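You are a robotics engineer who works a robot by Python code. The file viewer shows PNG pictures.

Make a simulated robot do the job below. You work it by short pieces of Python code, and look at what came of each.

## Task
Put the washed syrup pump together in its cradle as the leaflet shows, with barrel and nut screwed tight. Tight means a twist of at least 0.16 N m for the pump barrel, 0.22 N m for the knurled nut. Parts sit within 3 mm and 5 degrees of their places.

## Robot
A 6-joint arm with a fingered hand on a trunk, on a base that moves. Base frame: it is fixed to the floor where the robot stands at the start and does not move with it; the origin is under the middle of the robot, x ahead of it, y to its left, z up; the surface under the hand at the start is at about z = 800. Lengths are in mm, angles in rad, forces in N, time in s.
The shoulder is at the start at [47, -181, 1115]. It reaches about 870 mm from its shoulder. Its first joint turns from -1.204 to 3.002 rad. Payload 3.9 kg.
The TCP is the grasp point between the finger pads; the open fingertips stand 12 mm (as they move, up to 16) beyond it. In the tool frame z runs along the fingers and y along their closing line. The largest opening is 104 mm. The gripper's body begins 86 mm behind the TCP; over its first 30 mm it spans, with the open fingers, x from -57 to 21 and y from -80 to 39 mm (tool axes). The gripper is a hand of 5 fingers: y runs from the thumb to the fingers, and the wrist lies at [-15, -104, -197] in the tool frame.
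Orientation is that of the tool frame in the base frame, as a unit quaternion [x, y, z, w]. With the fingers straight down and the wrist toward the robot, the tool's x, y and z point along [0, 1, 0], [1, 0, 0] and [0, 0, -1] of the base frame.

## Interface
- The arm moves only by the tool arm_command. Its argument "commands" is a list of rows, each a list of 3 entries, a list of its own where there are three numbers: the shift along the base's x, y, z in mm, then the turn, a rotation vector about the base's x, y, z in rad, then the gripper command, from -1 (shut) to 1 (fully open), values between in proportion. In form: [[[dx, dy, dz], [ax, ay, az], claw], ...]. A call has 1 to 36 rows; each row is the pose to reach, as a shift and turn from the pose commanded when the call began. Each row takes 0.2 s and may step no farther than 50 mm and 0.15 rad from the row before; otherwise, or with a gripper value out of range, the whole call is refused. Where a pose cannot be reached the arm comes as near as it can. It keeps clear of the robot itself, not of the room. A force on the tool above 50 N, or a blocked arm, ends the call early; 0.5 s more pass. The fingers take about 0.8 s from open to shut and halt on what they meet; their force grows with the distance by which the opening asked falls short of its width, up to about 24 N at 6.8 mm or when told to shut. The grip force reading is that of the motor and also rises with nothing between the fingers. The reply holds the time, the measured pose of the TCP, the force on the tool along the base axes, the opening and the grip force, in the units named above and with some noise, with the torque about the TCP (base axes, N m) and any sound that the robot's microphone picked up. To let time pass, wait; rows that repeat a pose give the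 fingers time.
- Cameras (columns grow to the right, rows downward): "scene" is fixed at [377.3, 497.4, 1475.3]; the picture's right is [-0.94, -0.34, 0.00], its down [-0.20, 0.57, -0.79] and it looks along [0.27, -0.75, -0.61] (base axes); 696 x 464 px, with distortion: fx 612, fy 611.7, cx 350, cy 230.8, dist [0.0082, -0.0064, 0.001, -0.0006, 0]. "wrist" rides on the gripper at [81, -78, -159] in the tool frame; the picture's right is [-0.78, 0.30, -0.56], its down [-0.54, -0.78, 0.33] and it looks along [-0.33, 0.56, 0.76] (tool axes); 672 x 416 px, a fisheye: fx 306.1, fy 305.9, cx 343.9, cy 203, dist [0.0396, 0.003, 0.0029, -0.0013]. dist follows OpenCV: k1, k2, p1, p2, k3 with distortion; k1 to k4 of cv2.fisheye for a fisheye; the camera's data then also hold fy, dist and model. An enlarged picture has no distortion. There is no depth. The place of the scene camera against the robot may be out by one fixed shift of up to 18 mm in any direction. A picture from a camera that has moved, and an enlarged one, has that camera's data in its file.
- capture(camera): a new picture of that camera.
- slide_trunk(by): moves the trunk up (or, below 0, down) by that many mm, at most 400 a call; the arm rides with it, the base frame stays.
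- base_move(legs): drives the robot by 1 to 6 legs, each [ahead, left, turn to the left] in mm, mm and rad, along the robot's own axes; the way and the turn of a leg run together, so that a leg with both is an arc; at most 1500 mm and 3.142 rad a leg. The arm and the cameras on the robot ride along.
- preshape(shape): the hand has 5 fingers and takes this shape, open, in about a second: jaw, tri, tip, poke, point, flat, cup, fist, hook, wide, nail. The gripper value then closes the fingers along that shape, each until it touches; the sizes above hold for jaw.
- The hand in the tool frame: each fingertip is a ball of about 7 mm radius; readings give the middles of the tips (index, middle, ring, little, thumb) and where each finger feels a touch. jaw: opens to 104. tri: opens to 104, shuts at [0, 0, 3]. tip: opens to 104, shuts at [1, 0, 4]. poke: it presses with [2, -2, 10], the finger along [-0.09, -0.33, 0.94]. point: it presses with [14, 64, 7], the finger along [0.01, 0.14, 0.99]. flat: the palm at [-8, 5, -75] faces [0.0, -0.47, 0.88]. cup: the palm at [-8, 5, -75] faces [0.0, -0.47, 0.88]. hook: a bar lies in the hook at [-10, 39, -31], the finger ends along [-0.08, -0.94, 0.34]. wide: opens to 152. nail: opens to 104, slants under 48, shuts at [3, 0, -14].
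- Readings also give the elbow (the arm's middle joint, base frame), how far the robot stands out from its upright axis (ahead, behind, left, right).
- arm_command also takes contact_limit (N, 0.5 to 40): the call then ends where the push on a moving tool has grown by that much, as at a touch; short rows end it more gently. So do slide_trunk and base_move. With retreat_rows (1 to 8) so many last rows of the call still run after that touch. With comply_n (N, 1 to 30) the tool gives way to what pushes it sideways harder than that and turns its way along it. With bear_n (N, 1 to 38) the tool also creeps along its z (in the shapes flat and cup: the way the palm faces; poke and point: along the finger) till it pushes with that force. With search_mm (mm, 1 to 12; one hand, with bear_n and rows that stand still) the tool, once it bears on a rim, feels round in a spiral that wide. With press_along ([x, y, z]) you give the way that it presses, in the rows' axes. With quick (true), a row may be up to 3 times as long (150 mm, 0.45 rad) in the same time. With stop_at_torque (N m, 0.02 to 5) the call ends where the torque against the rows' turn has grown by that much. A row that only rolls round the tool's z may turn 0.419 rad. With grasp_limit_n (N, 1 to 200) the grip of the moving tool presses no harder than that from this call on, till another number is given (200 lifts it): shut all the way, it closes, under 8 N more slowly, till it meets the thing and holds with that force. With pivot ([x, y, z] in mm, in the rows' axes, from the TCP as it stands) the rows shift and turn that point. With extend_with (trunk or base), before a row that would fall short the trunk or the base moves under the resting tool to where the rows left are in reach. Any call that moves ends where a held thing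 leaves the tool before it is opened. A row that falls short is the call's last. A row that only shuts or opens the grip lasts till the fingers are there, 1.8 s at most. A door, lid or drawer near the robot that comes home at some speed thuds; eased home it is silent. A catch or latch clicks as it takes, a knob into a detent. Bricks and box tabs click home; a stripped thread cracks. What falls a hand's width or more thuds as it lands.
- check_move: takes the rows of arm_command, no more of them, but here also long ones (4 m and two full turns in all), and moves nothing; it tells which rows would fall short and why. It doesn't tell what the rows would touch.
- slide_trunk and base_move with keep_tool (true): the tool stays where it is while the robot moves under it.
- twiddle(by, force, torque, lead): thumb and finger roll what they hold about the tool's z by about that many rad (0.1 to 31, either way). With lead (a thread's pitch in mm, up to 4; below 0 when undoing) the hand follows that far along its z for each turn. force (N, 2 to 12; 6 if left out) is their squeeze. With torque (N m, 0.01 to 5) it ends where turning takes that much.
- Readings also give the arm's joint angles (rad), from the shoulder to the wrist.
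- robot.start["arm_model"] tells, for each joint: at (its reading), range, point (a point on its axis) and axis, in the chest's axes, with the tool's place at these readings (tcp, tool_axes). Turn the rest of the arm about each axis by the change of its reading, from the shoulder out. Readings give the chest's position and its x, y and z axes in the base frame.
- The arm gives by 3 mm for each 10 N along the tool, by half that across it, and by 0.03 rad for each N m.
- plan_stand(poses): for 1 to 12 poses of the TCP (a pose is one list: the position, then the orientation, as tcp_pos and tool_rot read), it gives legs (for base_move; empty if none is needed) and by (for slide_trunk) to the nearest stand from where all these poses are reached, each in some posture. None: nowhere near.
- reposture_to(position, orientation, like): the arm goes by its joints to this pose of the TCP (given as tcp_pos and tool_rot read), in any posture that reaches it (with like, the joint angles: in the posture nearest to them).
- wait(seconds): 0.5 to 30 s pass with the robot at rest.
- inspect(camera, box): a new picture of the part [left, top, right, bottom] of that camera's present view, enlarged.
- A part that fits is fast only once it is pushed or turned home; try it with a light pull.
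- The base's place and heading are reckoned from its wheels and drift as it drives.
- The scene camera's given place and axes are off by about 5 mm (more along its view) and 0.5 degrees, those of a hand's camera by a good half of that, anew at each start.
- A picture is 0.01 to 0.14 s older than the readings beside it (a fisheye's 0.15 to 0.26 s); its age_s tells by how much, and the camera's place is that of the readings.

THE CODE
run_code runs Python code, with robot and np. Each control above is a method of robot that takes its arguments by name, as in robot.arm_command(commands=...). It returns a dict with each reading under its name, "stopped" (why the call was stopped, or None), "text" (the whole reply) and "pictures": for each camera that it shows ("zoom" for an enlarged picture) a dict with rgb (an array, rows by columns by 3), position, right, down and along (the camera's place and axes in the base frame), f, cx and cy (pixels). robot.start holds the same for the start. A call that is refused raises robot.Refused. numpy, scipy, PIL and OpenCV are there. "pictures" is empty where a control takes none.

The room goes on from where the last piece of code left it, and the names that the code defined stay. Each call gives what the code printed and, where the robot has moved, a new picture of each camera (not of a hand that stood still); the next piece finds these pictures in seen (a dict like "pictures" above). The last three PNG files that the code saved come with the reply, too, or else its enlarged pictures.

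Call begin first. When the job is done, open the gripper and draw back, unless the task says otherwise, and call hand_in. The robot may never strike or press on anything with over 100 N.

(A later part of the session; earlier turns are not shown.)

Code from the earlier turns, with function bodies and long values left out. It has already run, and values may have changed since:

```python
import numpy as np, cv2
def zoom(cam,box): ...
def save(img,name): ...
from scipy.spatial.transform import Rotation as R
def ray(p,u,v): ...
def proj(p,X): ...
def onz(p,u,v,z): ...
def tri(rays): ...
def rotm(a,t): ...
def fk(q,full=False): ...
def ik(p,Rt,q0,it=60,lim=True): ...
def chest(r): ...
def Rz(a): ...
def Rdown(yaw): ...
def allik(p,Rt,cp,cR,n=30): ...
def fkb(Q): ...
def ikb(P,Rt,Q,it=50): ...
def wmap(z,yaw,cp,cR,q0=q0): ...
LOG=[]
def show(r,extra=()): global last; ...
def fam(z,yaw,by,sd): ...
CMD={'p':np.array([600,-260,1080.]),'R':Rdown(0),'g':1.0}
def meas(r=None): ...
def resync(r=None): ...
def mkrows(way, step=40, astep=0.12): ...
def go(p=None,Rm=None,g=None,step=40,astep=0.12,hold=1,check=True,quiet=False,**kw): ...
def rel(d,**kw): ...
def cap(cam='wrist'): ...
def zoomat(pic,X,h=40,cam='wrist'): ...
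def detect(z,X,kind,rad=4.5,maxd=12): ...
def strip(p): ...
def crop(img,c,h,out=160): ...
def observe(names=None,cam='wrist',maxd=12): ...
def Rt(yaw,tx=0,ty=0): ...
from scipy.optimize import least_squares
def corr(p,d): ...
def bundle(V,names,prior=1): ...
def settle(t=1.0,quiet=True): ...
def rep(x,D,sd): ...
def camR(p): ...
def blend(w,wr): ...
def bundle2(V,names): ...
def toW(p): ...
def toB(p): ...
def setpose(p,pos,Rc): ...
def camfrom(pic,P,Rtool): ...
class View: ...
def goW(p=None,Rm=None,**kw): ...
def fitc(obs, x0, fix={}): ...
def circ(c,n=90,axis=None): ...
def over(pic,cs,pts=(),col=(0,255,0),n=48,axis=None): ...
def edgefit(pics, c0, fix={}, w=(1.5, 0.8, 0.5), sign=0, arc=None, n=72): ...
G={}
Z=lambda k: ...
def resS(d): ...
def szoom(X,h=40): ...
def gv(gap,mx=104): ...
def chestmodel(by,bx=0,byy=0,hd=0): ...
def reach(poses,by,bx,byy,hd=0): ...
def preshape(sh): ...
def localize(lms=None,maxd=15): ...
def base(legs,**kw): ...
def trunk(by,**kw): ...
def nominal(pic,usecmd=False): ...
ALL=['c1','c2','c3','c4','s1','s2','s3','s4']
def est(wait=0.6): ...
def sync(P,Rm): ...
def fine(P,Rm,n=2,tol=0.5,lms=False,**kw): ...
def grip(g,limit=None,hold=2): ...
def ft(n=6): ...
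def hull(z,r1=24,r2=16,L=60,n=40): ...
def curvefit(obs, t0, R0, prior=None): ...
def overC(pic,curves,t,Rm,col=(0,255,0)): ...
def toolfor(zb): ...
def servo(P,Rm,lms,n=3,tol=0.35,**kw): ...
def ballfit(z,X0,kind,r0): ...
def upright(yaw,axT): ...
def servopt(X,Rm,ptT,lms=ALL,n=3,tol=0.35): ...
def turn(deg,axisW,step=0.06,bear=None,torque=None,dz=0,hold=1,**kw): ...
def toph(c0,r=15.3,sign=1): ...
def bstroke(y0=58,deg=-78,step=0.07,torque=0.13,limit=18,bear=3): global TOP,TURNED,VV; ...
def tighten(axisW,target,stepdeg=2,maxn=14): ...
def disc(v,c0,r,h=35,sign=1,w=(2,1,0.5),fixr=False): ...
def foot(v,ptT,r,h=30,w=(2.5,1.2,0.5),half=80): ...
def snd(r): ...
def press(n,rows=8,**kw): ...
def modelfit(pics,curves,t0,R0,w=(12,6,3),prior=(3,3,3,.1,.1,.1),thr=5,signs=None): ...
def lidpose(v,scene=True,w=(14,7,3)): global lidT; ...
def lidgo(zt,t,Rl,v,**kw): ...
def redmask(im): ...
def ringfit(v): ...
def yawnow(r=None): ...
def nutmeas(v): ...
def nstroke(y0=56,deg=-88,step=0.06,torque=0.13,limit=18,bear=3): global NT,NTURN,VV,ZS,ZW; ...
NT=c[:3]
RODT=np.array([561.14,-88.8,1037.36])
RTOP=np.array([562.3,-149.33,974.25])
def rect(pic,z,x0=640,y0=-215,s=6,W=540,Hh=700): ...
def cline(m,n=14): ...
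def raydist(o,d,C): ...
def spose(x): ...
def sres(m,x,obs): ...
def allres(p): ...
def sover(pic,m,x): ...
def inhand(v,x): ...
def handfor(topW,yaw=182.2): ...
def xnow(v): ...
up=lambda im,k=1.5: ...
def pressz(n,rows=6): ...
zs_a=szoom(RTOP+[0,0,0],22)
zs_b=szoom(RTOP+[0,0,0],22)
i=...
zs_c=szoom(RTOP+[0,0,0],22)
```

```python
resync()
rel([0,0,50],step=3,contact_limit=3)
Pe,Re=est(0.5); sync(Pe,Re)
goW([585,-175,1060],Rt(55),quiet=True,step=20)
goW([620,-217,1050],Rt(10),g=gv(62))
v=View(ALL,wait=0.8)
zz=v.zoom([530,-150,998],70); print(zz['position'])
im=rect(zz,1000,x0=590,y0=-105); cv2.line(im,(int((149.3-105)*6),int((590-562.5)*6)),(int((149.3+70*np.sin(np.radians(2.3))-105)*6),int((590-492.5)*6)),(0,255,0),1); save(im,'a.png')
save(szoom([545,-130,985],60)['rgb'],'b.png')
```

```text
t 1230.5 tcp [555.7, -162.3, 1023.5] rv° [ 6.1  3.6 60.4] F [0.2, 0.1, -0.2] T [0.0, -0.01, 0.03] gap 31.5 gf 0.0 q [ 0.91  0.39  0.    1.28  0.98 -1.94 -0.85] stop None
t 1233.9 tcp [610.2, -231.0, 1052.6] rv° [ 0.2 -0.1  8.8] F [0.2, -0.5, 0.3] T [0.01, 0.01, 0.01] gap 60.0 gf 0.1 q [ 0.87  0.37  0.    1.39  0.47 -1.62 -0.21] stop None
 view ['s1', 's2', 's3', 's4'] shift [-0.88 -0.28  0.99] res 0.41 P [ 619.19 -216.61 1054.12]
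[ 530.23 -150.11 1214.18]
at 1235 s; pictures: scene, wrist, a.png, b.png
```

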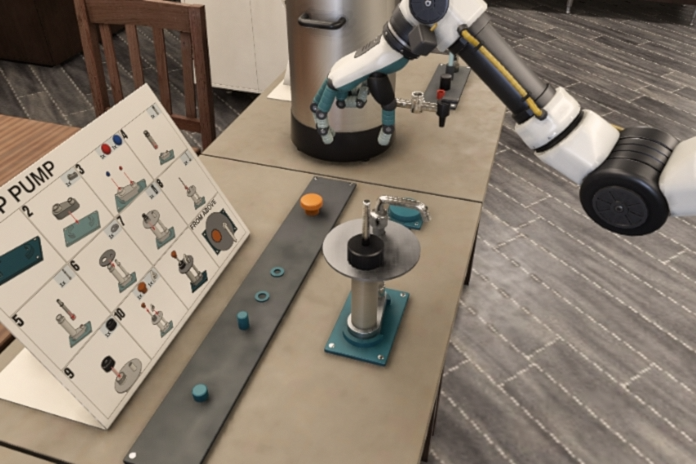

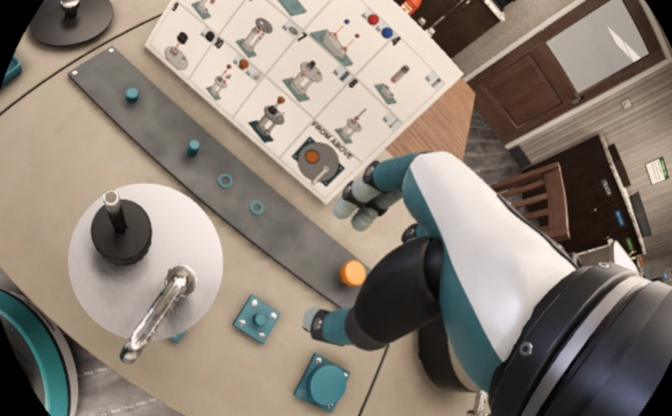

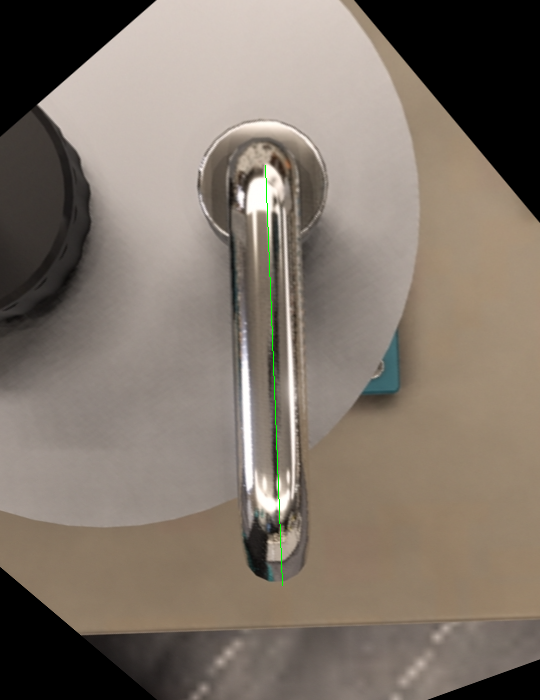

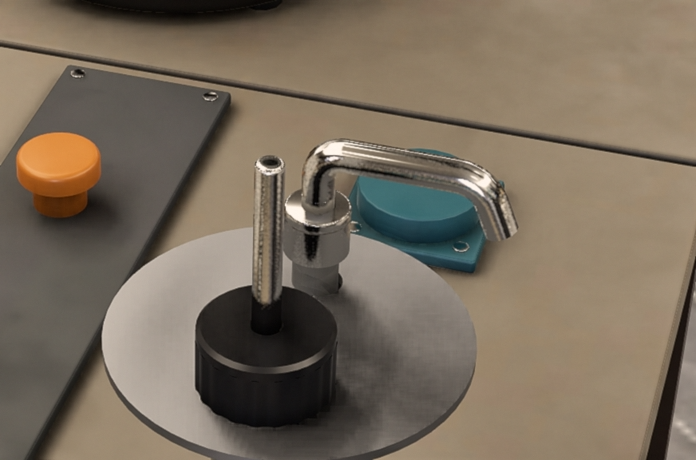

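```python
base([[58,-158,0]])
trunk(-50)
v=localize(ALL)
Pe,Re=est(0.5); sync(Pe,Re)
KN=G['knob'][:3].copy()
goW([730,-345,920],Rt(3),quiet=True)
goW([KN[0],KN[1],868],Rt(3))
v=View(ALL,wait=0.8)
zw=v.zoom(KN+[0,0,-8],45); zs=szoom(KN+[0,0,-5],35)
cs=[[*KN,18],[KN[0],KN[1],KN[2]-2,20],[KN[0],KN[1],823,20],[KN[0],KN[1],807,12.3]]
save(over(zw,cs),'a.png'); save(over(zs,cs),'b.png')
```

```text
t 1236.8 tcp [663.4, -390.5, 1053.6] rv° [0.  0.  8.8] F [-0.2, 0.0, 0.3] T [-0.01, -0.01, 0.01] gap 60.0 gf 0.1 q [ 0.87  0.36  0.    1.39  0.47 -1.62 -0.21] stop None ('robot x, y, heading', [47.7, -11.2, -0.032])
t 1239.1 tcp [663.2, -389.6, 1004.9] rv° [0.  0.  8.8] F [0.0, -0.3, 0.0] T [-0.02, -0.04, 0.01] gap 60.0 gf 0.1 q [ 0.87  0.38  0.    1.43  0.48 -1.64 -0.19] stop None ('trunk travel left (down, up)', [-327.0, 130.0])
 localize with ['c1', 'c2', 's1', 's2', 's3', 's4']
 shift [-0.71  1.96  0.01] turn° 0.13 res [-0.14 -0.14  0.16 -0.06 -0.33 -0.31  0.2   0.03  0.15  0.41 -0.13  0.23] BT 1.24 [3.74 3.39 0.  ]
t 1243.3 tcp [733.1, -359.4, 869.9] rv° [-0.1 -0.2  2.1] F [0.3, -0.4, 0.2] T [-0.01, -0.02, -0.01] gap 60.2 gf 0.1 q [ 0.93  0.19  0.    0.89  0.25 -1.14 -0.21] stop None
 view ['s1', 's2', 's4'] shift [ 0.51  0.16 -0.29] res 0.76 P [ 745.5  -340.63  868.91]
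at 1244 s; pictures: scene, wrist, a.png, b.png
```

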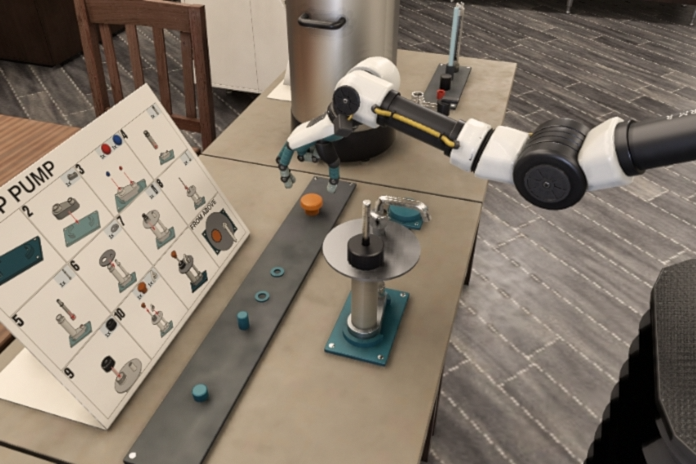

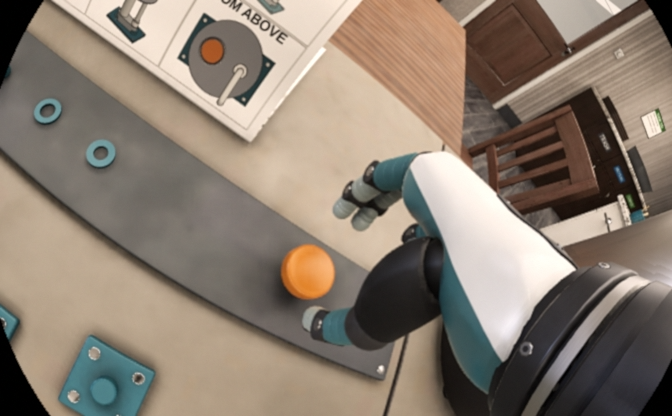

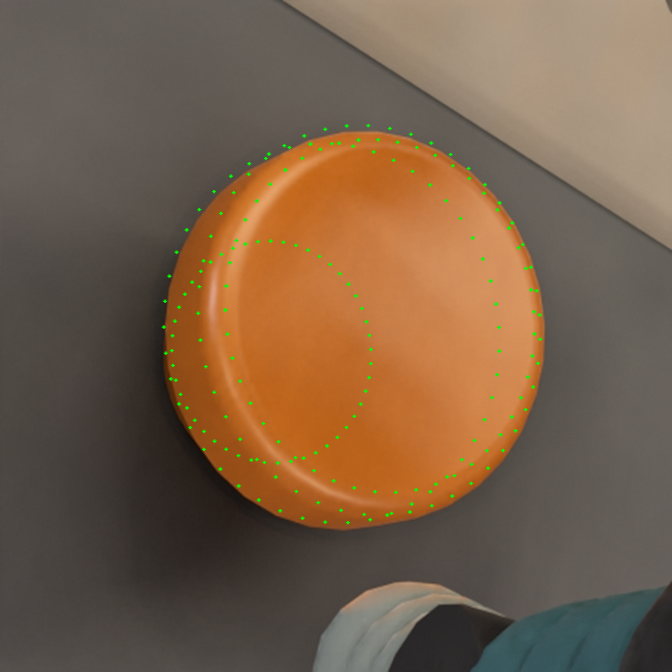

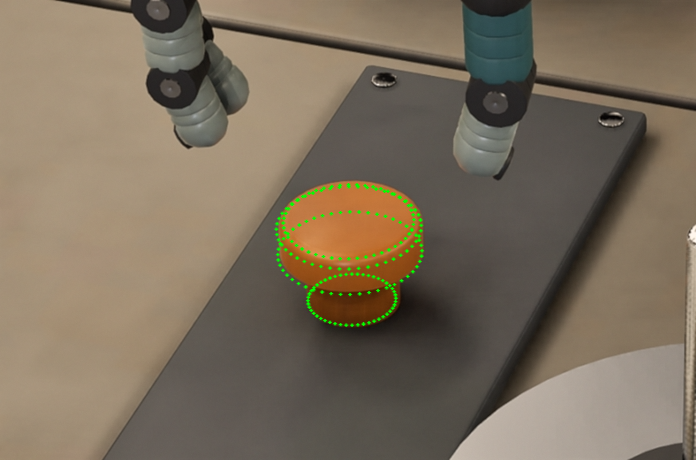

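```python
def orange(pic):
    im=cv2.GaussianBlur(pic['rgb'],(0,0),0.8); hsv=cv2.cvtColor(im,cv2.COLOR_RGB2HSV).astype(int); a=im.astype(float)
    k=(a[...,0]-a[...,2])/(a[...,0]+a[...,2]+20)
    m=((k>0.27)&(hsv[...,0]<17)).astype(np.uint8); m=cv2.morphologyEx(m,cv2.MORPH_OPEN,np.ones((5,5),np.uint8))
    cs,_=cv2.findContours(m,cv2.RETR_EXTERNAL,cv2.CHAIN_APPROX_NONE); return max(cs,key=cv2.contourArea)[:,0].astype(float)
def ksdf(P,k):
    Rh,Hh,f,Rf,Ht=k; rr=np.hypot(P[...,0],P[...,1]); z=P[...,2]
    def rc(R_,z0,z1,f):
        a=rr-(R_-f); b=np.abs(z-(z0+z1)/2)-((z1-z0)/2-f); return np.minimum(np.maximum(a,b),0)+np.hypot(np.maximum(a,0),np.maximum(b,0))-f
    return np.minimum(rc(Rh,-Hh,0,f),rc(Rf,-Ht,-5,0.3))
def krays(pic,pts):
    RY=[ray(pic,*p) for p in pts]; O=np.array([a for a,b in RY]); D=np.array([b/np.linalg.norm(b) for a,b in RY]); return O,D
def kres(x,k,OD):
    t=np.array(x[:3]); Rm=R.from_rotvec(np.radians([x[3],x[4],0])).as_matrix(); O=(OD[0]-t)@Rm; D=OD[1]@Rm
    s0=((np.array([0,0,-12.])-O)*D).sum(1); S=s0[:,None]+np.linspace(-35,35,281); return ksdf(O[:,None]+S[...,None]*D[:,None],k).min(1)
def kfit(pics,x0,k0,shape=False,tilt=True,every=6,keep=None):
    C=[orange(p)[::every] for p in pics]
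    if keep: C=[c[keep[i](c)] for i,c in enumerate(C)]
    OD=[krays(p,c) for p,c in zip(pics,C)]; OD=(np.vstack([a for a,b in OD]),np.vstack([b for a,b in OD]))
    def f(p): return np.r_[kres(p[:5],p[5:],OD),p[3:5]*(0.001 if tilt else 10),(p[5:]-k0)*(0.02 if shape else 50)]
    p=np.r_[x0,k0]
    for fs in (1.0,0.2): s=least_squares(f,p,loss='cauchy',f_scale=fs,diff_step=None,x_scale=1.0,max_nfev=40); p=s.x
    res=s.fun[:len(OD[0])]; ims=[]; i=0
    for pic,c in zip(pics,C):
        im=pic['rgb'].copy()
        for q in c: cv2.circle(im,(int(q[0]),int(q[1])),2,(0,255,0) if abs(res[i])<0.3 else (0,0,255),-1); i+=1
        ims.append(im)
    return p[:5],p[5:],np.median(np.abs(res)),ims
xk,KM,e,ims=kfit([zw,zs],[745.5,-340.6,835,0,0],np.array([20,12,2.5,12.3,28]),shape=True,tilt=False); print(xk,KM,e,'tool',v.R.T@(xk[:3]-v.P))
save(ims[0],'a.png'); save(ims[1],'b.png')
```

```text
[ 745.27 -340.32  835.14    0.     -0.  ] [19.99 14.43  3.53 13.15 28.5 ] 0.04229051908582604 tool [ 0.38 -0.37 33.77]
at 1244 s; pictures: a.png, b.png
```

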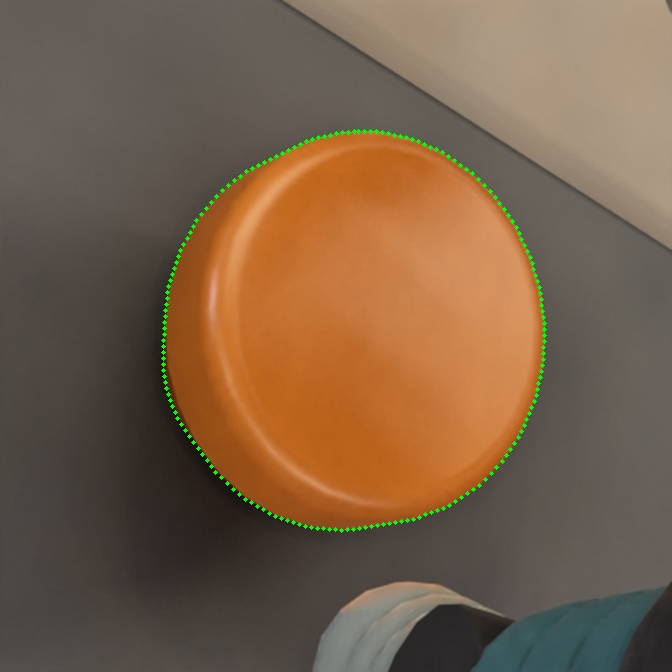

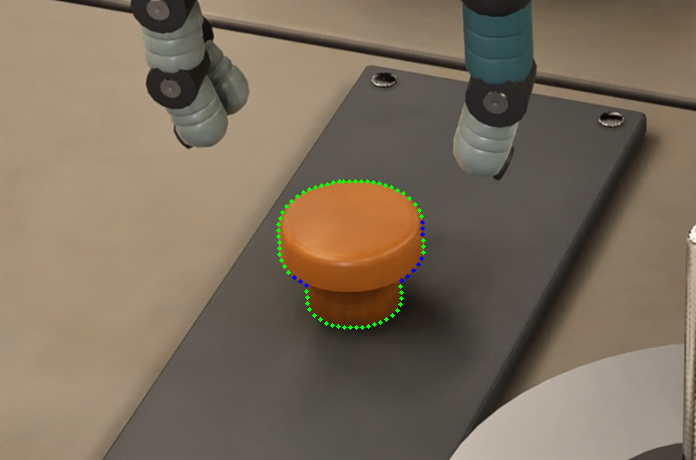

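```python
KN=xk[:3].copy(); OFFK=np.array([1.3,-1.0,-3.8])
sync(v.P,v.R)
goW(KN-Rt(3)@OFFK,Rt(3),step=3,contact_limit=3)
v=View(['s1','s2','s3','s4'],wait=0.8)
zw=v.zoom(KN+[0,0,-8],50); zs=szoom(KN+[0,0,-5],35)
xk,_,e,ims=kfit([zw,zs],[*KN,0,0],KM,tilt=False); print(xk,e,'tool',v.R.T@(xk[:3]-v.P))
xk2,_,e,_=kfit([zw],[*KN,0,0],KM,tilt=False); print('wrist only',xk2,e,'tool',v.R.T@(xk2[:3]-v.P))
save(ims[0],'a.png'); save(ims[1],'b.png')
```

```text
t 1247.1 tcp [734.7, -361.7, 830.5] rv° [0.1 0.1 1.5] F [0.2, 0.0, 0.0] T [0.02, 0.0, 0.01] gap 60.2 gf 0.1 q [ 0.94  0.19  0.    0.76  0.25 -1.02 -0.23] stop None
 view ['s1', 's2'] shift [0.71 0.12 0.67] res 0.21 P [ 747.   -341.35  831.09]
[ 746.18 -340.65  834.99    0.      0.  ] 0.0686815892499415 tool [ 0.75 -0.79 -3.9 ]
wrist only [ 745.74 -340.2   836.03   -0.      0.  ] 0.04442590062095286 tool [ 1.22 -1.21 -4.93]
at 1248 s; pictures: scene, wrist, a.png, b.png
```

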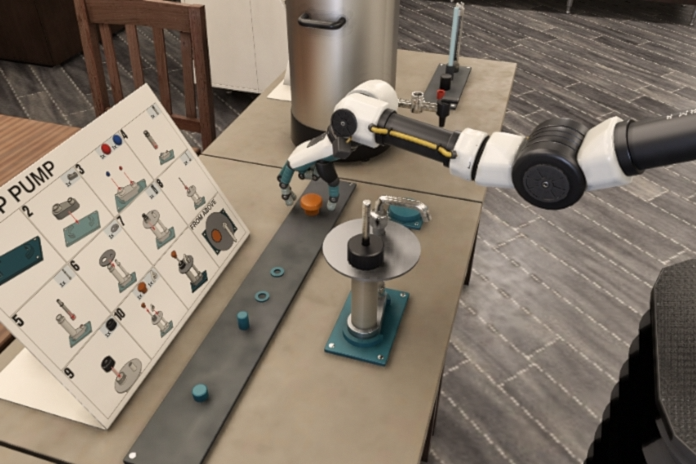

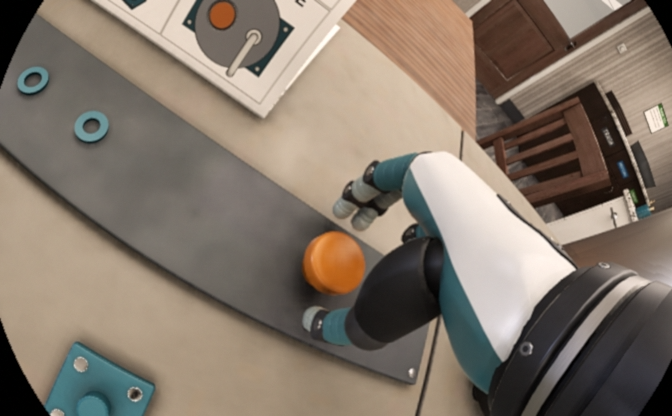

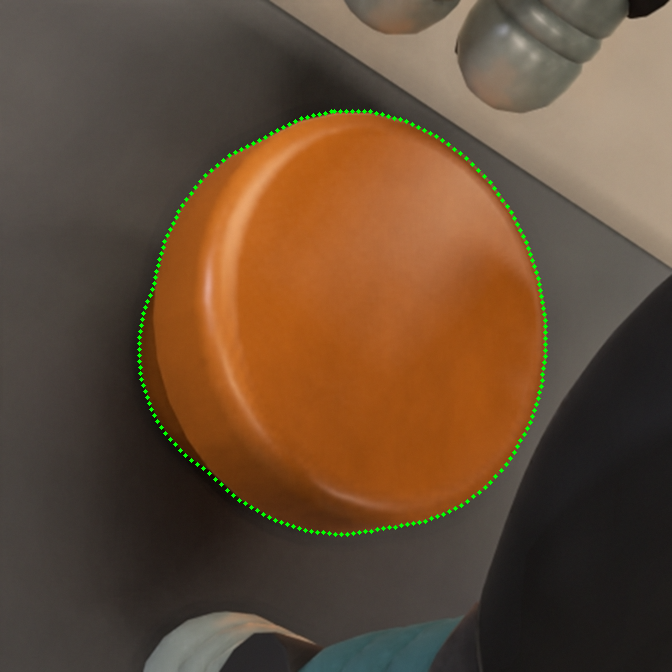

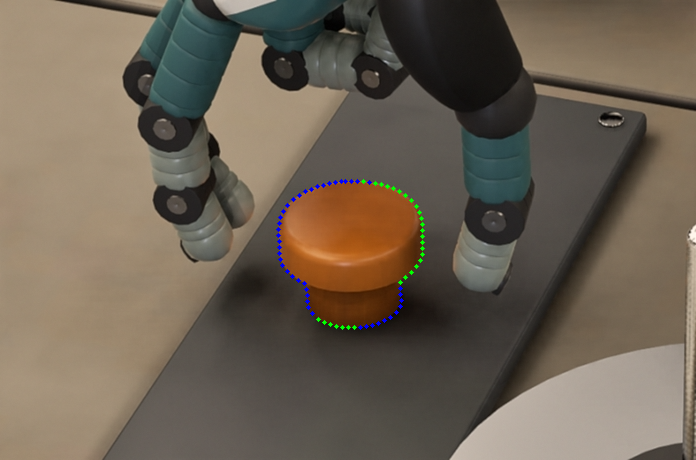

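```python
rel([0,0,1.0],quiet=True)
grip(-1,limit=12,hold=3)
ft(2)
rel([0,0,35],step=4,contact_limit=6)
ft(2)
v=View(['s1','s2','s3','s4'],wait=0.5); X=v.P+v.R@OFFK
zw=v.zoom(X+[0,0,-8],50); zs=szoom(X+[0,0,-5],35)
xk,_,e,ims=kfit([zw,zs],[*X,0,0],KM); print(xk,e,'tool',v.R.T@(xk[:3]-v.P)); print(last['fingertips'],last.get('touch'))
save(ims[0],'a.png'); save(ims[1],'b.png')
```

```text
t 1250.4 tcp [735.1, -361.6, 830.1] rv° [0.  0.  1.5] F [-0.3, 0.6, 1.3] T [-0.01, 0.04, 0.03] gap 32.3 gf 9.2 q [ 0.94  0.19  0.    0.76  0.25 -1.02 -0.22] stop None
   tips [[9.4, 22.5, 4.6], [-8.7, 21.3, 4.8], [-25.6, -7.9, -61.3]] [0.3, -26.1, 3.5] touch [[7.5, 19.1, 4.6], [-6.7, 16.6, 3.9], None, None, [1.0, -19.6, 4.1]]
 F [-0.2  -0.3   0.45] [0.6  0.3  0.05] T [  0. -10.  15.] [20. 10. 25.] gap 32.1
t 1253.9 tcp [735.7, -361.0, 867.3] rv° [0.1 0.1 1.5] F [-0.6, 0.5, -0.7] T [-0.03, -0.01, 0.02] gap 32.6 gf 12.6 q [ 0.94  0.19  0.    0.86  0.24 -1.13 -0.2 ] stop None
 F [-0.05  0.95  0.05] [0.55 0.35 0.35] T [10. -5. 10.] [20.  5. 10.] gap 32.3
 view ['s1', 's2', 's4'] shift [ 0.08 -0.09 -0.63] res 0.58 P [ 747.62 -341.76  866.  ]
[ 747.03 -339.25  870.73   -1.17    0.1 ] 0.06791540427419829 tool [ 2.55 -0.48 -4.72]
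[[8.3, 23.4, 5.0], [-8.1, 21.2, 3.1], [-25.0, -4.0, -65.8], [-36.6, -5.8, -70.5], [0.9, -25.6, 2.9]] [[6.6, 16.8, 4.8], [-6.0, 17.2, 4.3], None, None, [0.9, -20.0, 2.4]]
at 1255 s; pictures: scene, wrist, a.png, b.png
```

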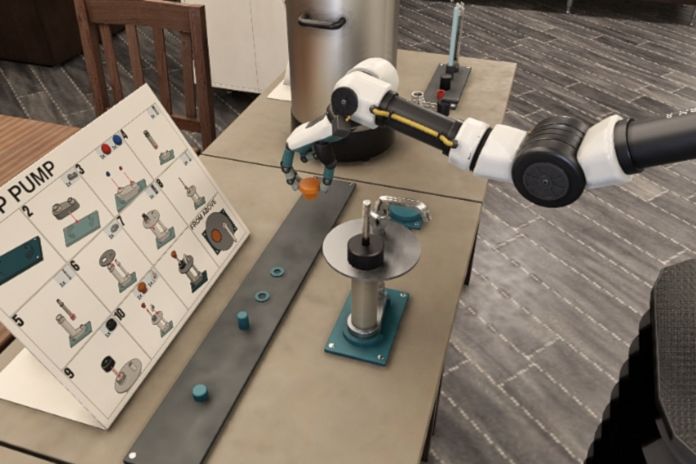

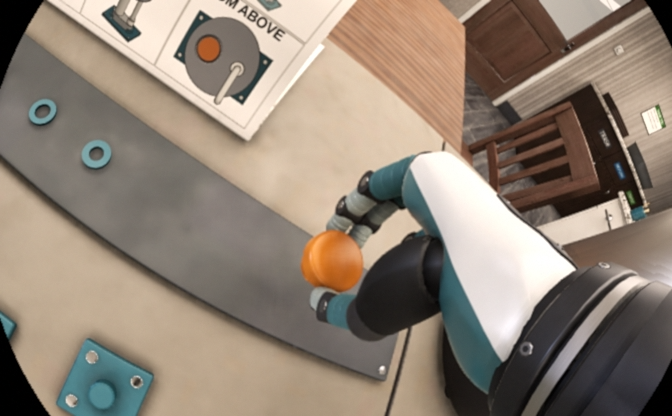

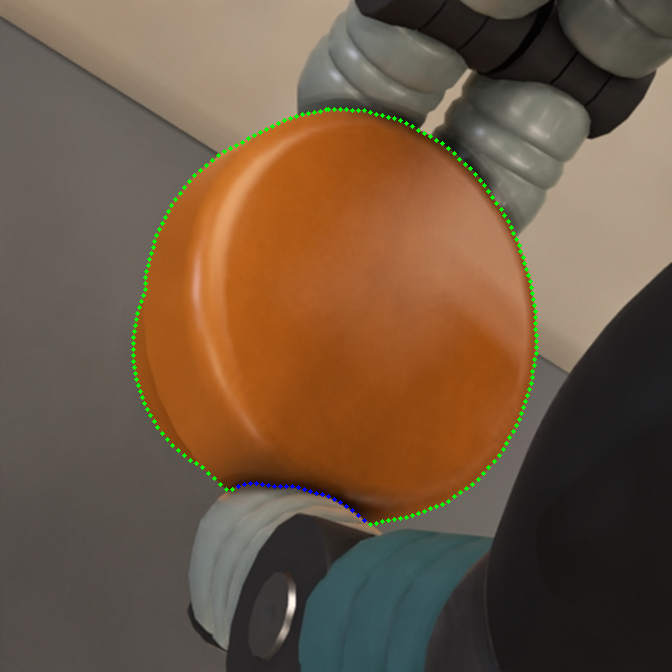

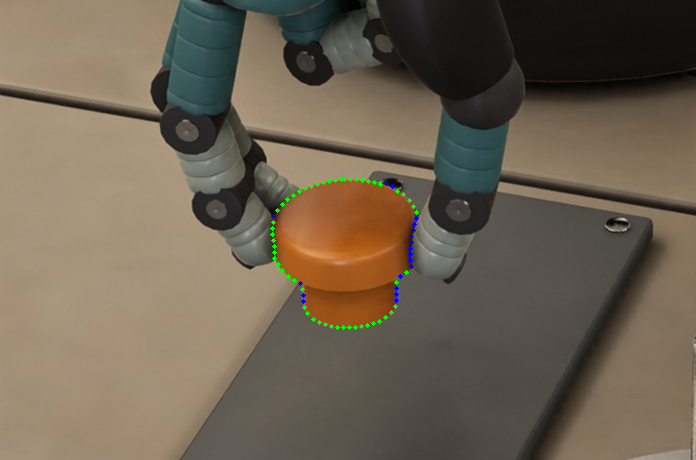

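```python
ptK=v.R.T@(xk[:3]-v.P)
sync(v.P,v.R)
goW([710,-345,950],Rt(3),quiet=True,step=25)
goW([630,-365,1090],Rt(8),step=25)
base([[-60,110,0],[-4,115,0]])
v=localize(ALL)
X=v.P+v.R@ptK; print(X)
zw=v.zoom(X+[0,0,-8],50); zs=szoom(X+[0,0,-5],35)
xk,_,e,ims=kfit([zw,zs],[*X,0,0],KM); print(xk,e,'tool',v.R.T@(xk[:3]-v.P))
zs2=szoom(RODT,20); zw2=v.zoom(RODT,20)
c,q=edgefit([zs2,zw2],[*RODT,3.2],w=(1.0,0.5)); print('rod',c,q)
save(np.hstack([ims[0],over(zw2,[c])]),'a.png'); save(np.hstack([ims[1],over(zs2,[c])]),'b.png')
```

```text
t 1258.7 tcp [615.7, -380.6, 1089.2] rv° [-0.2  0.   6.5] F [-0.3, 0.3, -0.7] T [0.0, -0.01, 0.01] gap 32.3 gf 11.7 q [ 0.92  0.43  0.    1.68  0.53 -1.9  -0.04] stop None
t 1261.3 tcp [558.9, -149.4, 1089.6] rv° [-0.2 -0.2  6.8] F [1.6, 0.7, 0.2] T [-0.04, -0.01, 0.0] gap 32.3 gf 12.1 q [ 0.92  0.43  0.    1.68  0.53 -1.9  -0.04] stop None ('robot x, y, heading', [-2.4, 221.9, -0.03])
 localize with ['c3', 's1', 's3', 's4']
 shift [ 1.02 -2.9   0.79] turn° 0.07 res [-0.01 -0.01  0.05 -0.3   0.27  0.08 -0.39  0.13] BT 1.3 [ 4.6  -0.16  0.  ]
[ 565.01 -132.85 1093.45]
[ 563.02 -131.12 1096.59   -2.83   -2.33] 0.19043520884258847 tool [ 4.53 -2.21 -7.86]
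rod [ 560.76  -87.69 1037.81    3.29] (86, np.float64(0.11))
at 1263 s; pictures: scene, wrist, a.png, b.png
```

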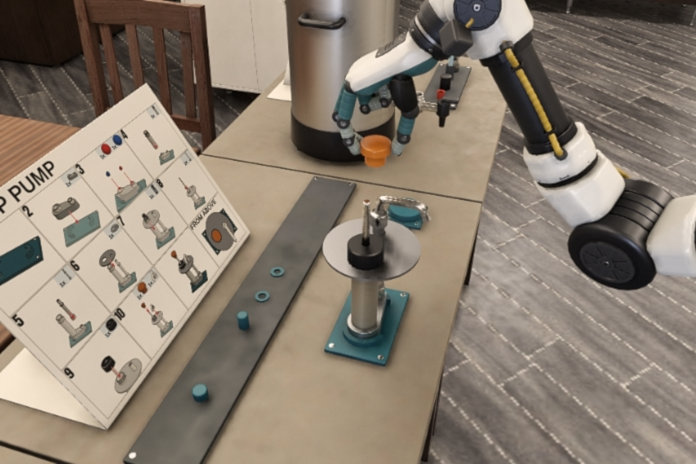

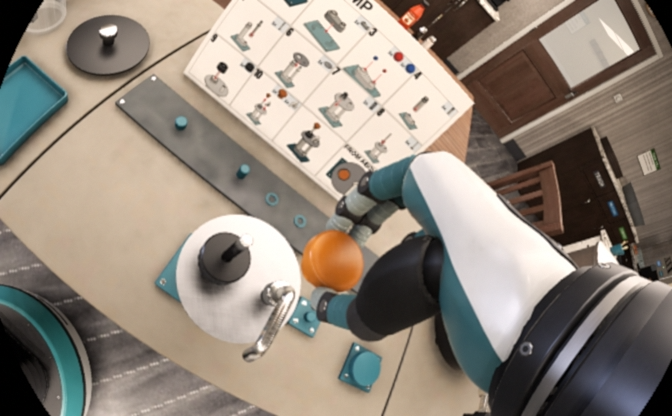

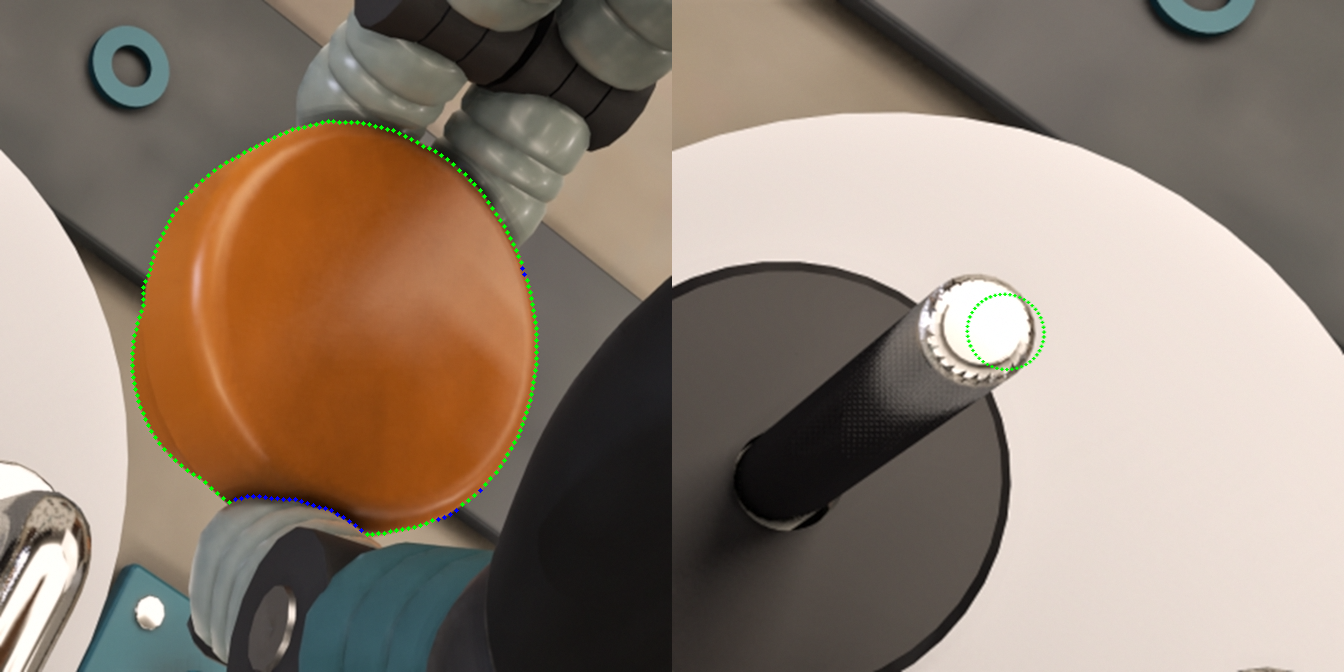

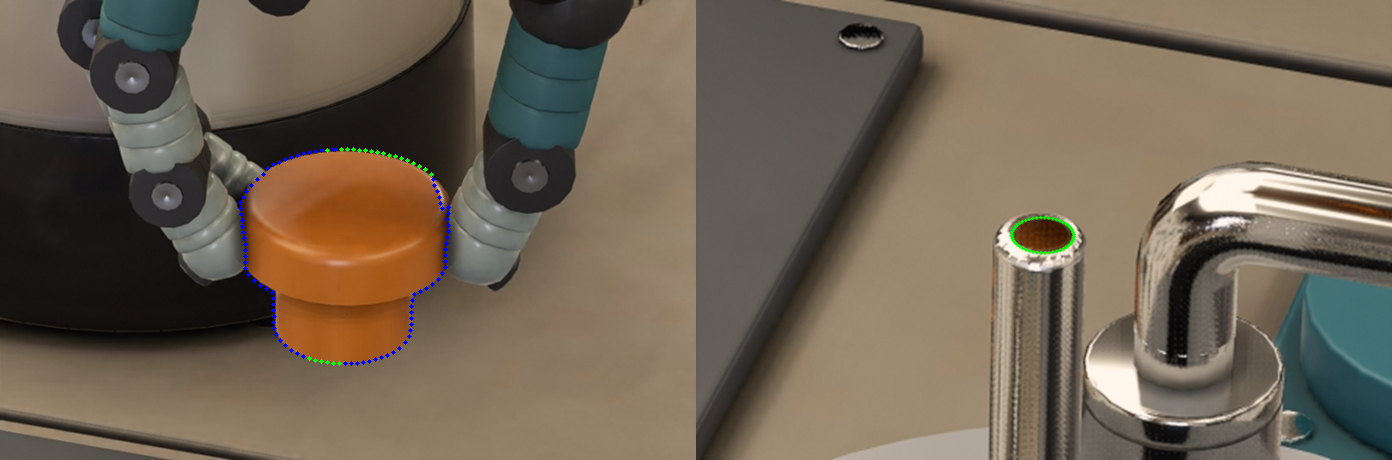

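```python
Pe,Re=est(0.5); sync(Pe,Re)
Rm=Rt(10)
goW(RODT+[0,0,28.3+12]-Rm@ptK,Rm,step=10)
v=View(['c3','c4'],wait=0.8)
X=v.P+v.R@ptK; print(X)
zw=v.zoom(X+[0,0,-12],55); zs=szoom(X+[0,0,-20],35)
xk,_,e,ims=kfit([zw,zs],[*X,0,0],KM); print(xk,e,'tool',v.R.T@(xk[:3]-v.P))
xw,_,e,_=kfit([zw],xk,KM); print('wrist only',xw,e,'tool',v.R.T@(xw[:3]-v.P))
xs_,_,e,_=kfit([zs],xk,KM); print('scene only',xs_,e)
cs=[[*RODT,3.2],[RODT[0],RODT[1],1000,5],[*NT,22.2]]
zw['rgb']=ims[0]; zs['rgb']=ims[1]
save(over(zw,cs),'a.png'); save(over(zs,cs),'b.png')
```

```text
t 1266.0 tcp [555.3, -103.6, 1072.3] rv° [0.1 0.1 8.6] F [0.1, 1.0, 0.0] T [-0.01, 0.03, -0.04] gap 33.1 gf 11.9 q [ 0.87  0.31  0.    1.77  0.45 -1.93 -0.04] stop None
 view ['c3', 'c4'] shift [ 0.26  0.18 -0.18] res 0.22 P [ 562.59  -90.27 1072.13]
[ 561.69  -87.85 1076.86]
[ 561.75  -88.23 1077.13    0.13   -0.29] 0.08823970757521682 tool [ 2.17 -0.48 -5.  ]
wrist only [ 562.73  -88.96 1075.41    0.34    0.38] 0.06703598256825871 tool [ 1.27  0.36 -3.28]
scene only [ 562.01  -88.06 1077.12   -1.     -0.12] 0.11100236411755415
at 1267 s; pictures: scene, wrist, a.png, b.png
```

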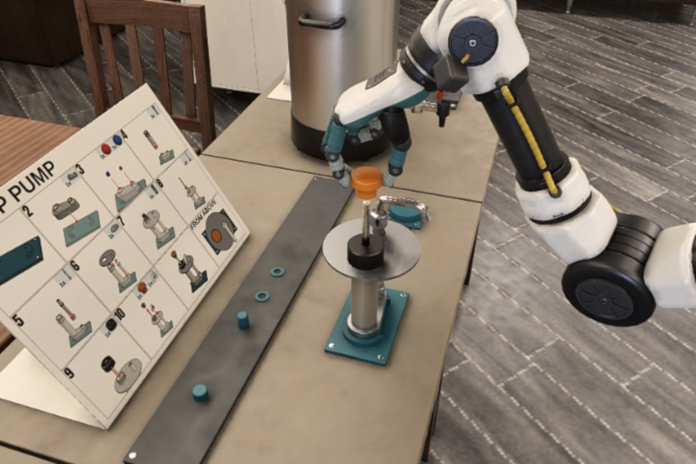

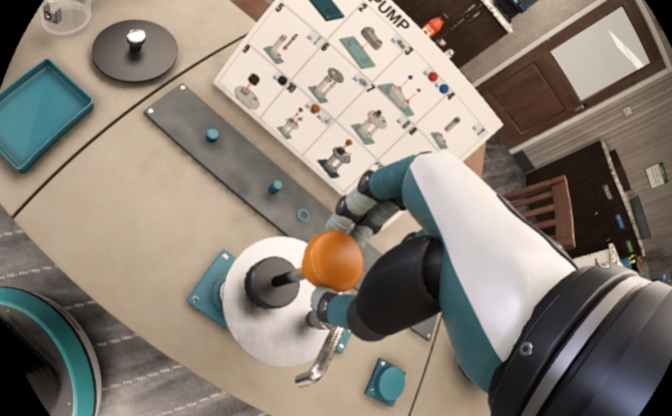

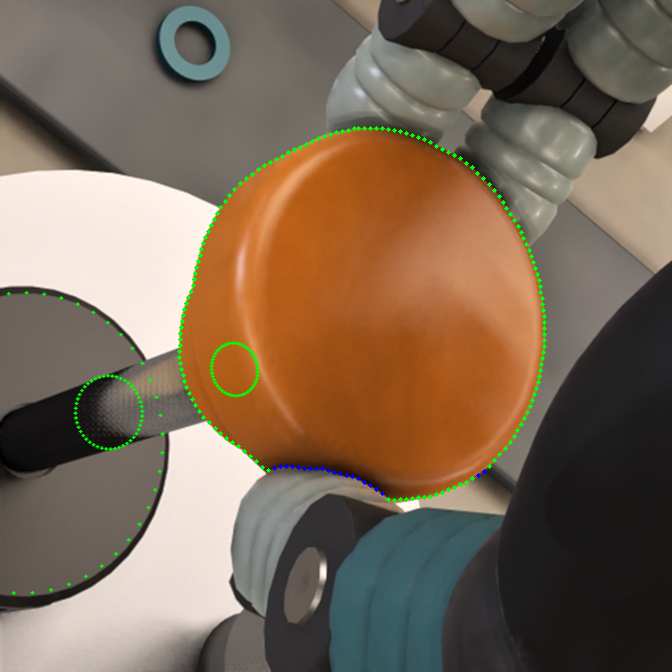

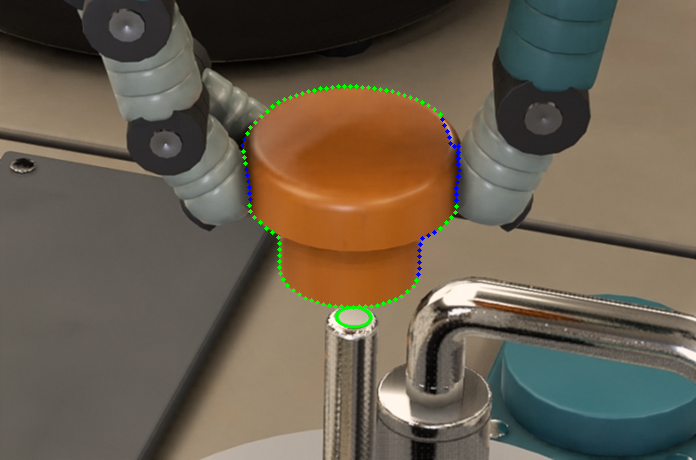

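```python
ptK=v.R.T@(xk[:3]+[0.1,0,0]-v.P)
sync(v.P,v.R)
goW(v.P+[-0.6,-0.55,-8],v.R,step=2,contact_limit=2,quiet=True)
v=View(['c3','c4'],wait=0.8); X=v.P+v.R@ptK; e=RODT+[0.15,0,0]-X; print(X,e)
sync(v.P,v.R)
if np.abs(e[:2]).max()>0.6: goW(v.P+np.r_[e[:2]*0.8,0],v.R,quiet=True)
ft(3)
for i in range(6):
    r=rel([0,0,-3],step=0.75,contact_limit=2,quiet=True); h=snd(r); r2=settle(1.0); print(r2['tcp_pos'],r2['mean force'],[a for a in h if 'heard' in a])
    if r['stopped'] or r2['mean force'][2]>1.2: break
v=View(['c3','c4'],wait=0.5); X=v.P+v.R@ptK
zw=v.zoom(X+[0,0,-12],55); zs=szoom(X+[0,0,-20],35)
xk,_,e,ims=kfit([zw,zs],[*X,0,0],KM); print(xk,e,'tool',v.R.T@(xk[:3]-v.P))
save(zw['rgb'],'a.png'); save(zs['rgb'],'b.png')
```

```text
view ['c3', 'c4'] shift [ 0.21  0.81 -0.44] res 0.22 P [ 561.79  -89.43 1065.84]
[ 561.05  -87.38 1070.83] [  0.24  -1.42 -33.47]
 F [-0.2  0.  -0.1] [0.14 0.65 0.28] T [ 10.   3. -17.] [14. 19.  5.] gap 33.1
[555.4, -104.5, 1062.8] [-0.1, -0.25, -0.37] []
[553.7, -104.9, 1059.9] [0.16, 0.08, -0.24] []
[555.4, -106.1, 1057.9] [-0.03, -0.06, -0.43] []
[554.4, -104.9, 1054.0] [-0.21, -0.1, -0.24] []
[554.5, -105.1, 1049.4] [-0.21, -0.1, -0.27] []
[554.2, -104.7, 1047.4] [0.08, 0.21, -0.3] []
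 view ['c3', 'c4'] shift [0.88 0.55 0.05] res 0.19 P [ 562.14  -91.96 1047.44]
[ 561.24  -89.87 1052.44    0.05    0.62] 0.10215541147587587 tool [ 2.22 -0.54 -5.  ]
at 1285 s; pictures: scene, wrist, a.png, b.png
```

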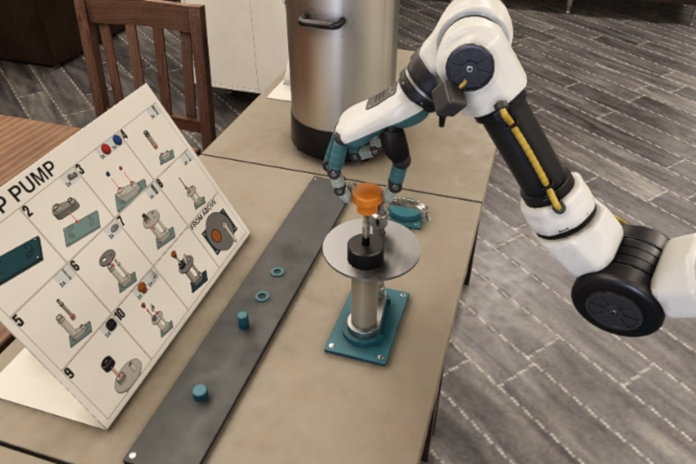

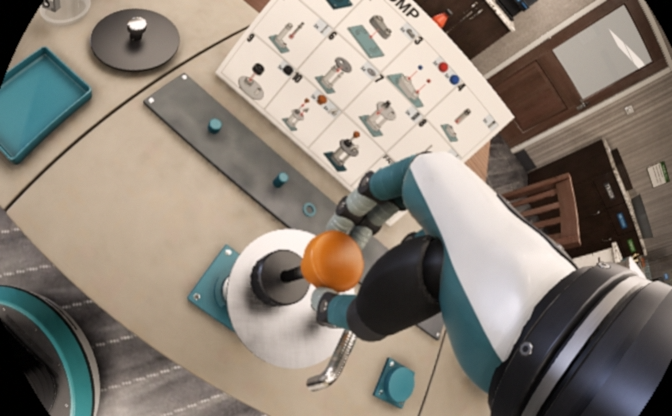

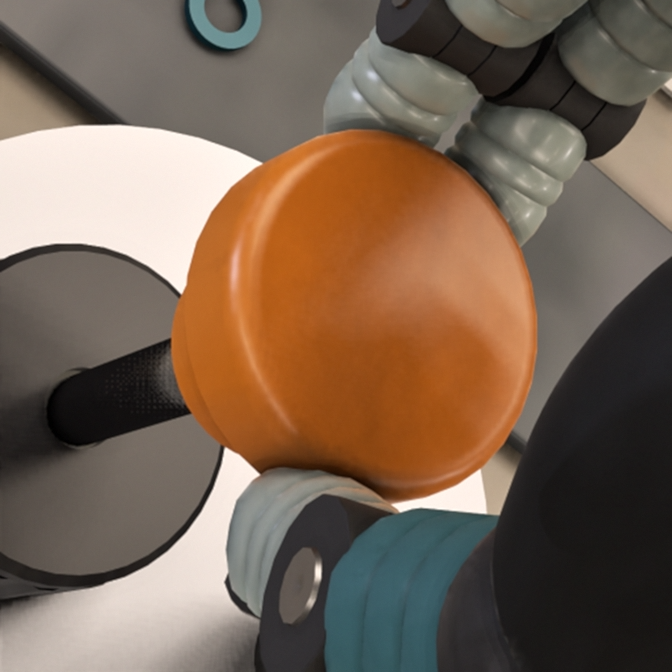

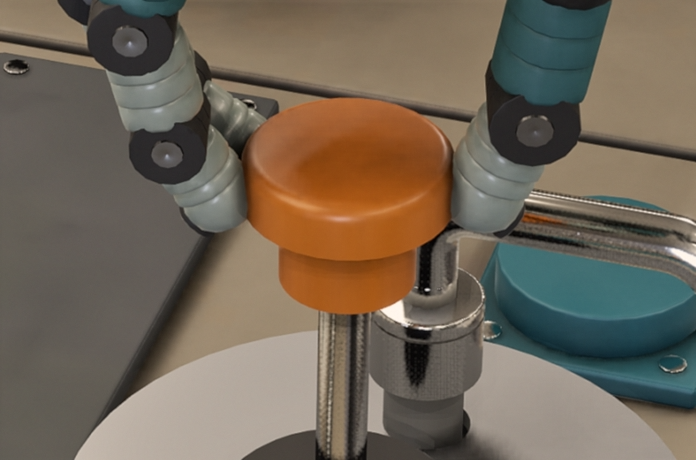

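```python
for i in range(14):
    r=rel([0,0,-2],step=1.0,contact_limit=5,quiet=True); h=snd(r); r2=settle(0.8); h+=snd(r2); hh=[a for a in h if 'heard' in a]; print(r2['tcp_pos'],r2['mean force'],hh)
    if r['stopped'] or r2['mean force'][2]>7 or hh: break
v=View(['c3','c4'],wait=0.5); X=v.P+v.R@ptK
zw=v.zoom(X+[0,0,-12],55); zs=szoom(X+[0,0,-20],45)
xk,_,e,ims=kfit([zw,zs],[*X,0,0],KM); print(xk,e,'tool',v.R.T@(xk[:3]-v.P))
save(zw['rgb'],'a.png'); save(zs['rgb'],'b.png')
```

```text
[555.3, -105.0, 1046.8] [0.19, 0.13, 2.2] []
[555.1, -105.1, 1046.9] [0.38, 0.34, 5.55] ['heard: snap']
 view ['c3', 'c4'] shift [ 1.19  0.94 -0.18] res 0.11 P [ 562.42  -91.43 1046.18]
[ 561.02  -89.61 1051.69   -0.06   -0.05] 0.08635620333023586 tool [ 2.05 -1.06 -5.51]
at 1289 s; pictures: scene, wrist, a.png, b.png
```

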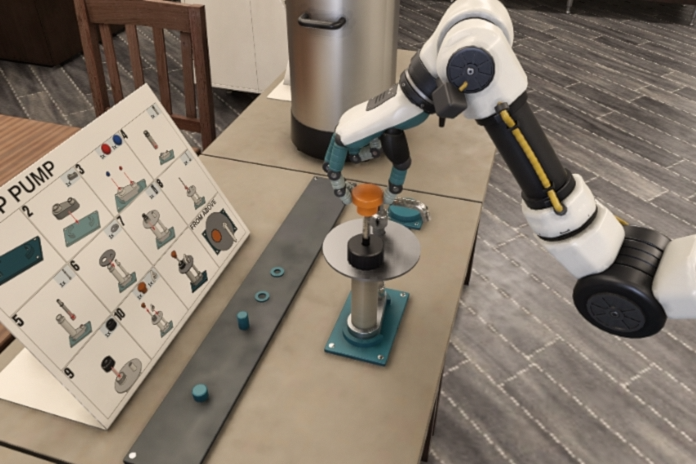

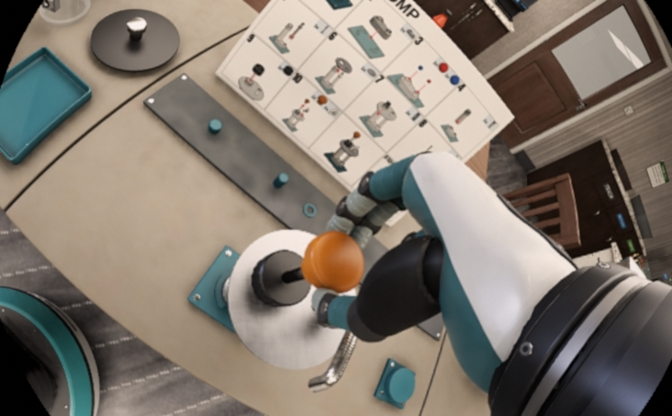

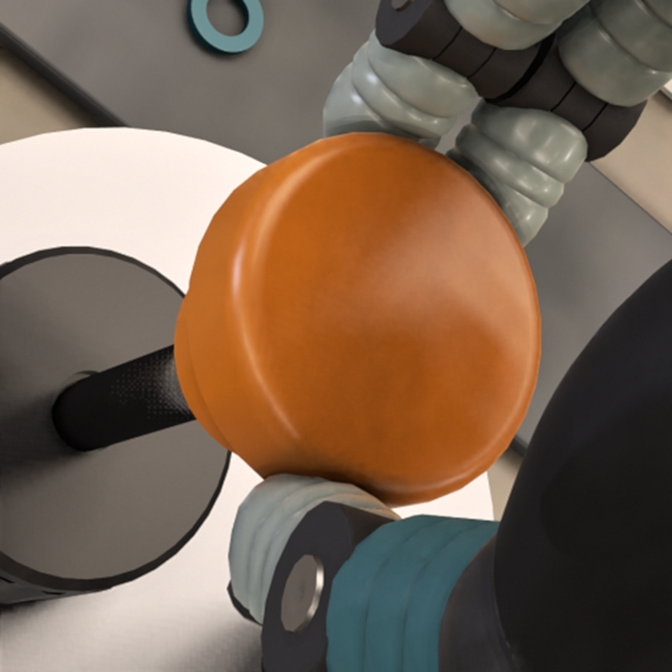

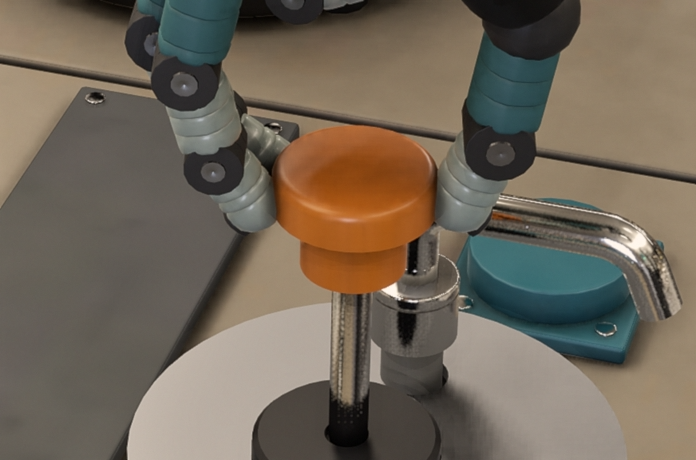

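```python
z0=CMD['p'][2]
for i in range(7):
    r=rel([0,0,1.0],quiet=True); r2=settle(1.5); print(r2['tcp_pos'],r2['mean force'],[a for a in snd(r)+snd(r2) if 'heard' in a])
    if r2['mean force'][2]<-1.8: break
ft(6)
zs_a=szoom([561,-89,1010],55)
for k in range(i+2):
    r=rel([0,0,-1.0],quiet=True); r2=settle(1.0); print(r2['tcp_pos'],r2['mean force'])
    if r2['mean force'][2]>1.0: break
grip(gv(52),hold=2)
zs_b=szoom([561,-89,1010],55)
save(np.hstack([zs_a['rgb'],zs_b['rgb']]),'a.png')
```

```text
[555.0, -105.3, 1047.0] [0.38, 0.27, 4.04] []
[554.9, -105.5, 1047.2] [0.12, 0.24, 2.49] []
[553.6, -104.3, 1047.1] [0.16, 0.15, 0.83] []
[555.4, -104.7, 1047.9] [0.32, -0.09, 0.11] []
[554.5, -104.1, 1049.1] [0.01, -0.02, -1.13] []
[554.5, -105.2, 1049.7] [0.14, 0.06, -0.83] []
[554.3, -105.5, 1050.0] [0.12, -0.06, -0.97] []
 F [ 0.12  0.35 -1.25] [0.42 0.44 0.46] T [ 18. -18.  -3.] [23. 25. 20.] gap 30.9
[555.1, -104.0, 1049.5] [0.0, -0.27, -1.06]
[553.9, -105.2, 1049.0] [0.19, 0.36, -1.13]
[554.7, -103.6, 1048.8] [-0.21, -0.3, -0.4]
[554.0, -103.5, 1047.9] [0.12, 0.15, 1.68]
t 1314.2 tcp [553.3, -104.1, 1046.5] rv° [0.1 0.2 8.6] F [0.1, 0.3, 0.1] T [0.01, -0.01, 0.01] gap 52.0 gf 0.0 q [ 0.8   0.32  0.    1.78  0.45 -1.88 -0.04] stop None
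   tips [[7.2, 32.7, 4.0], [-7.7, 32.3, 4.0], [-24.1, -7.4, -56.1]] [-0.1, -34.3, 3.8] touch None
at 1314 s; pictures: scene, wrist, a.png
```

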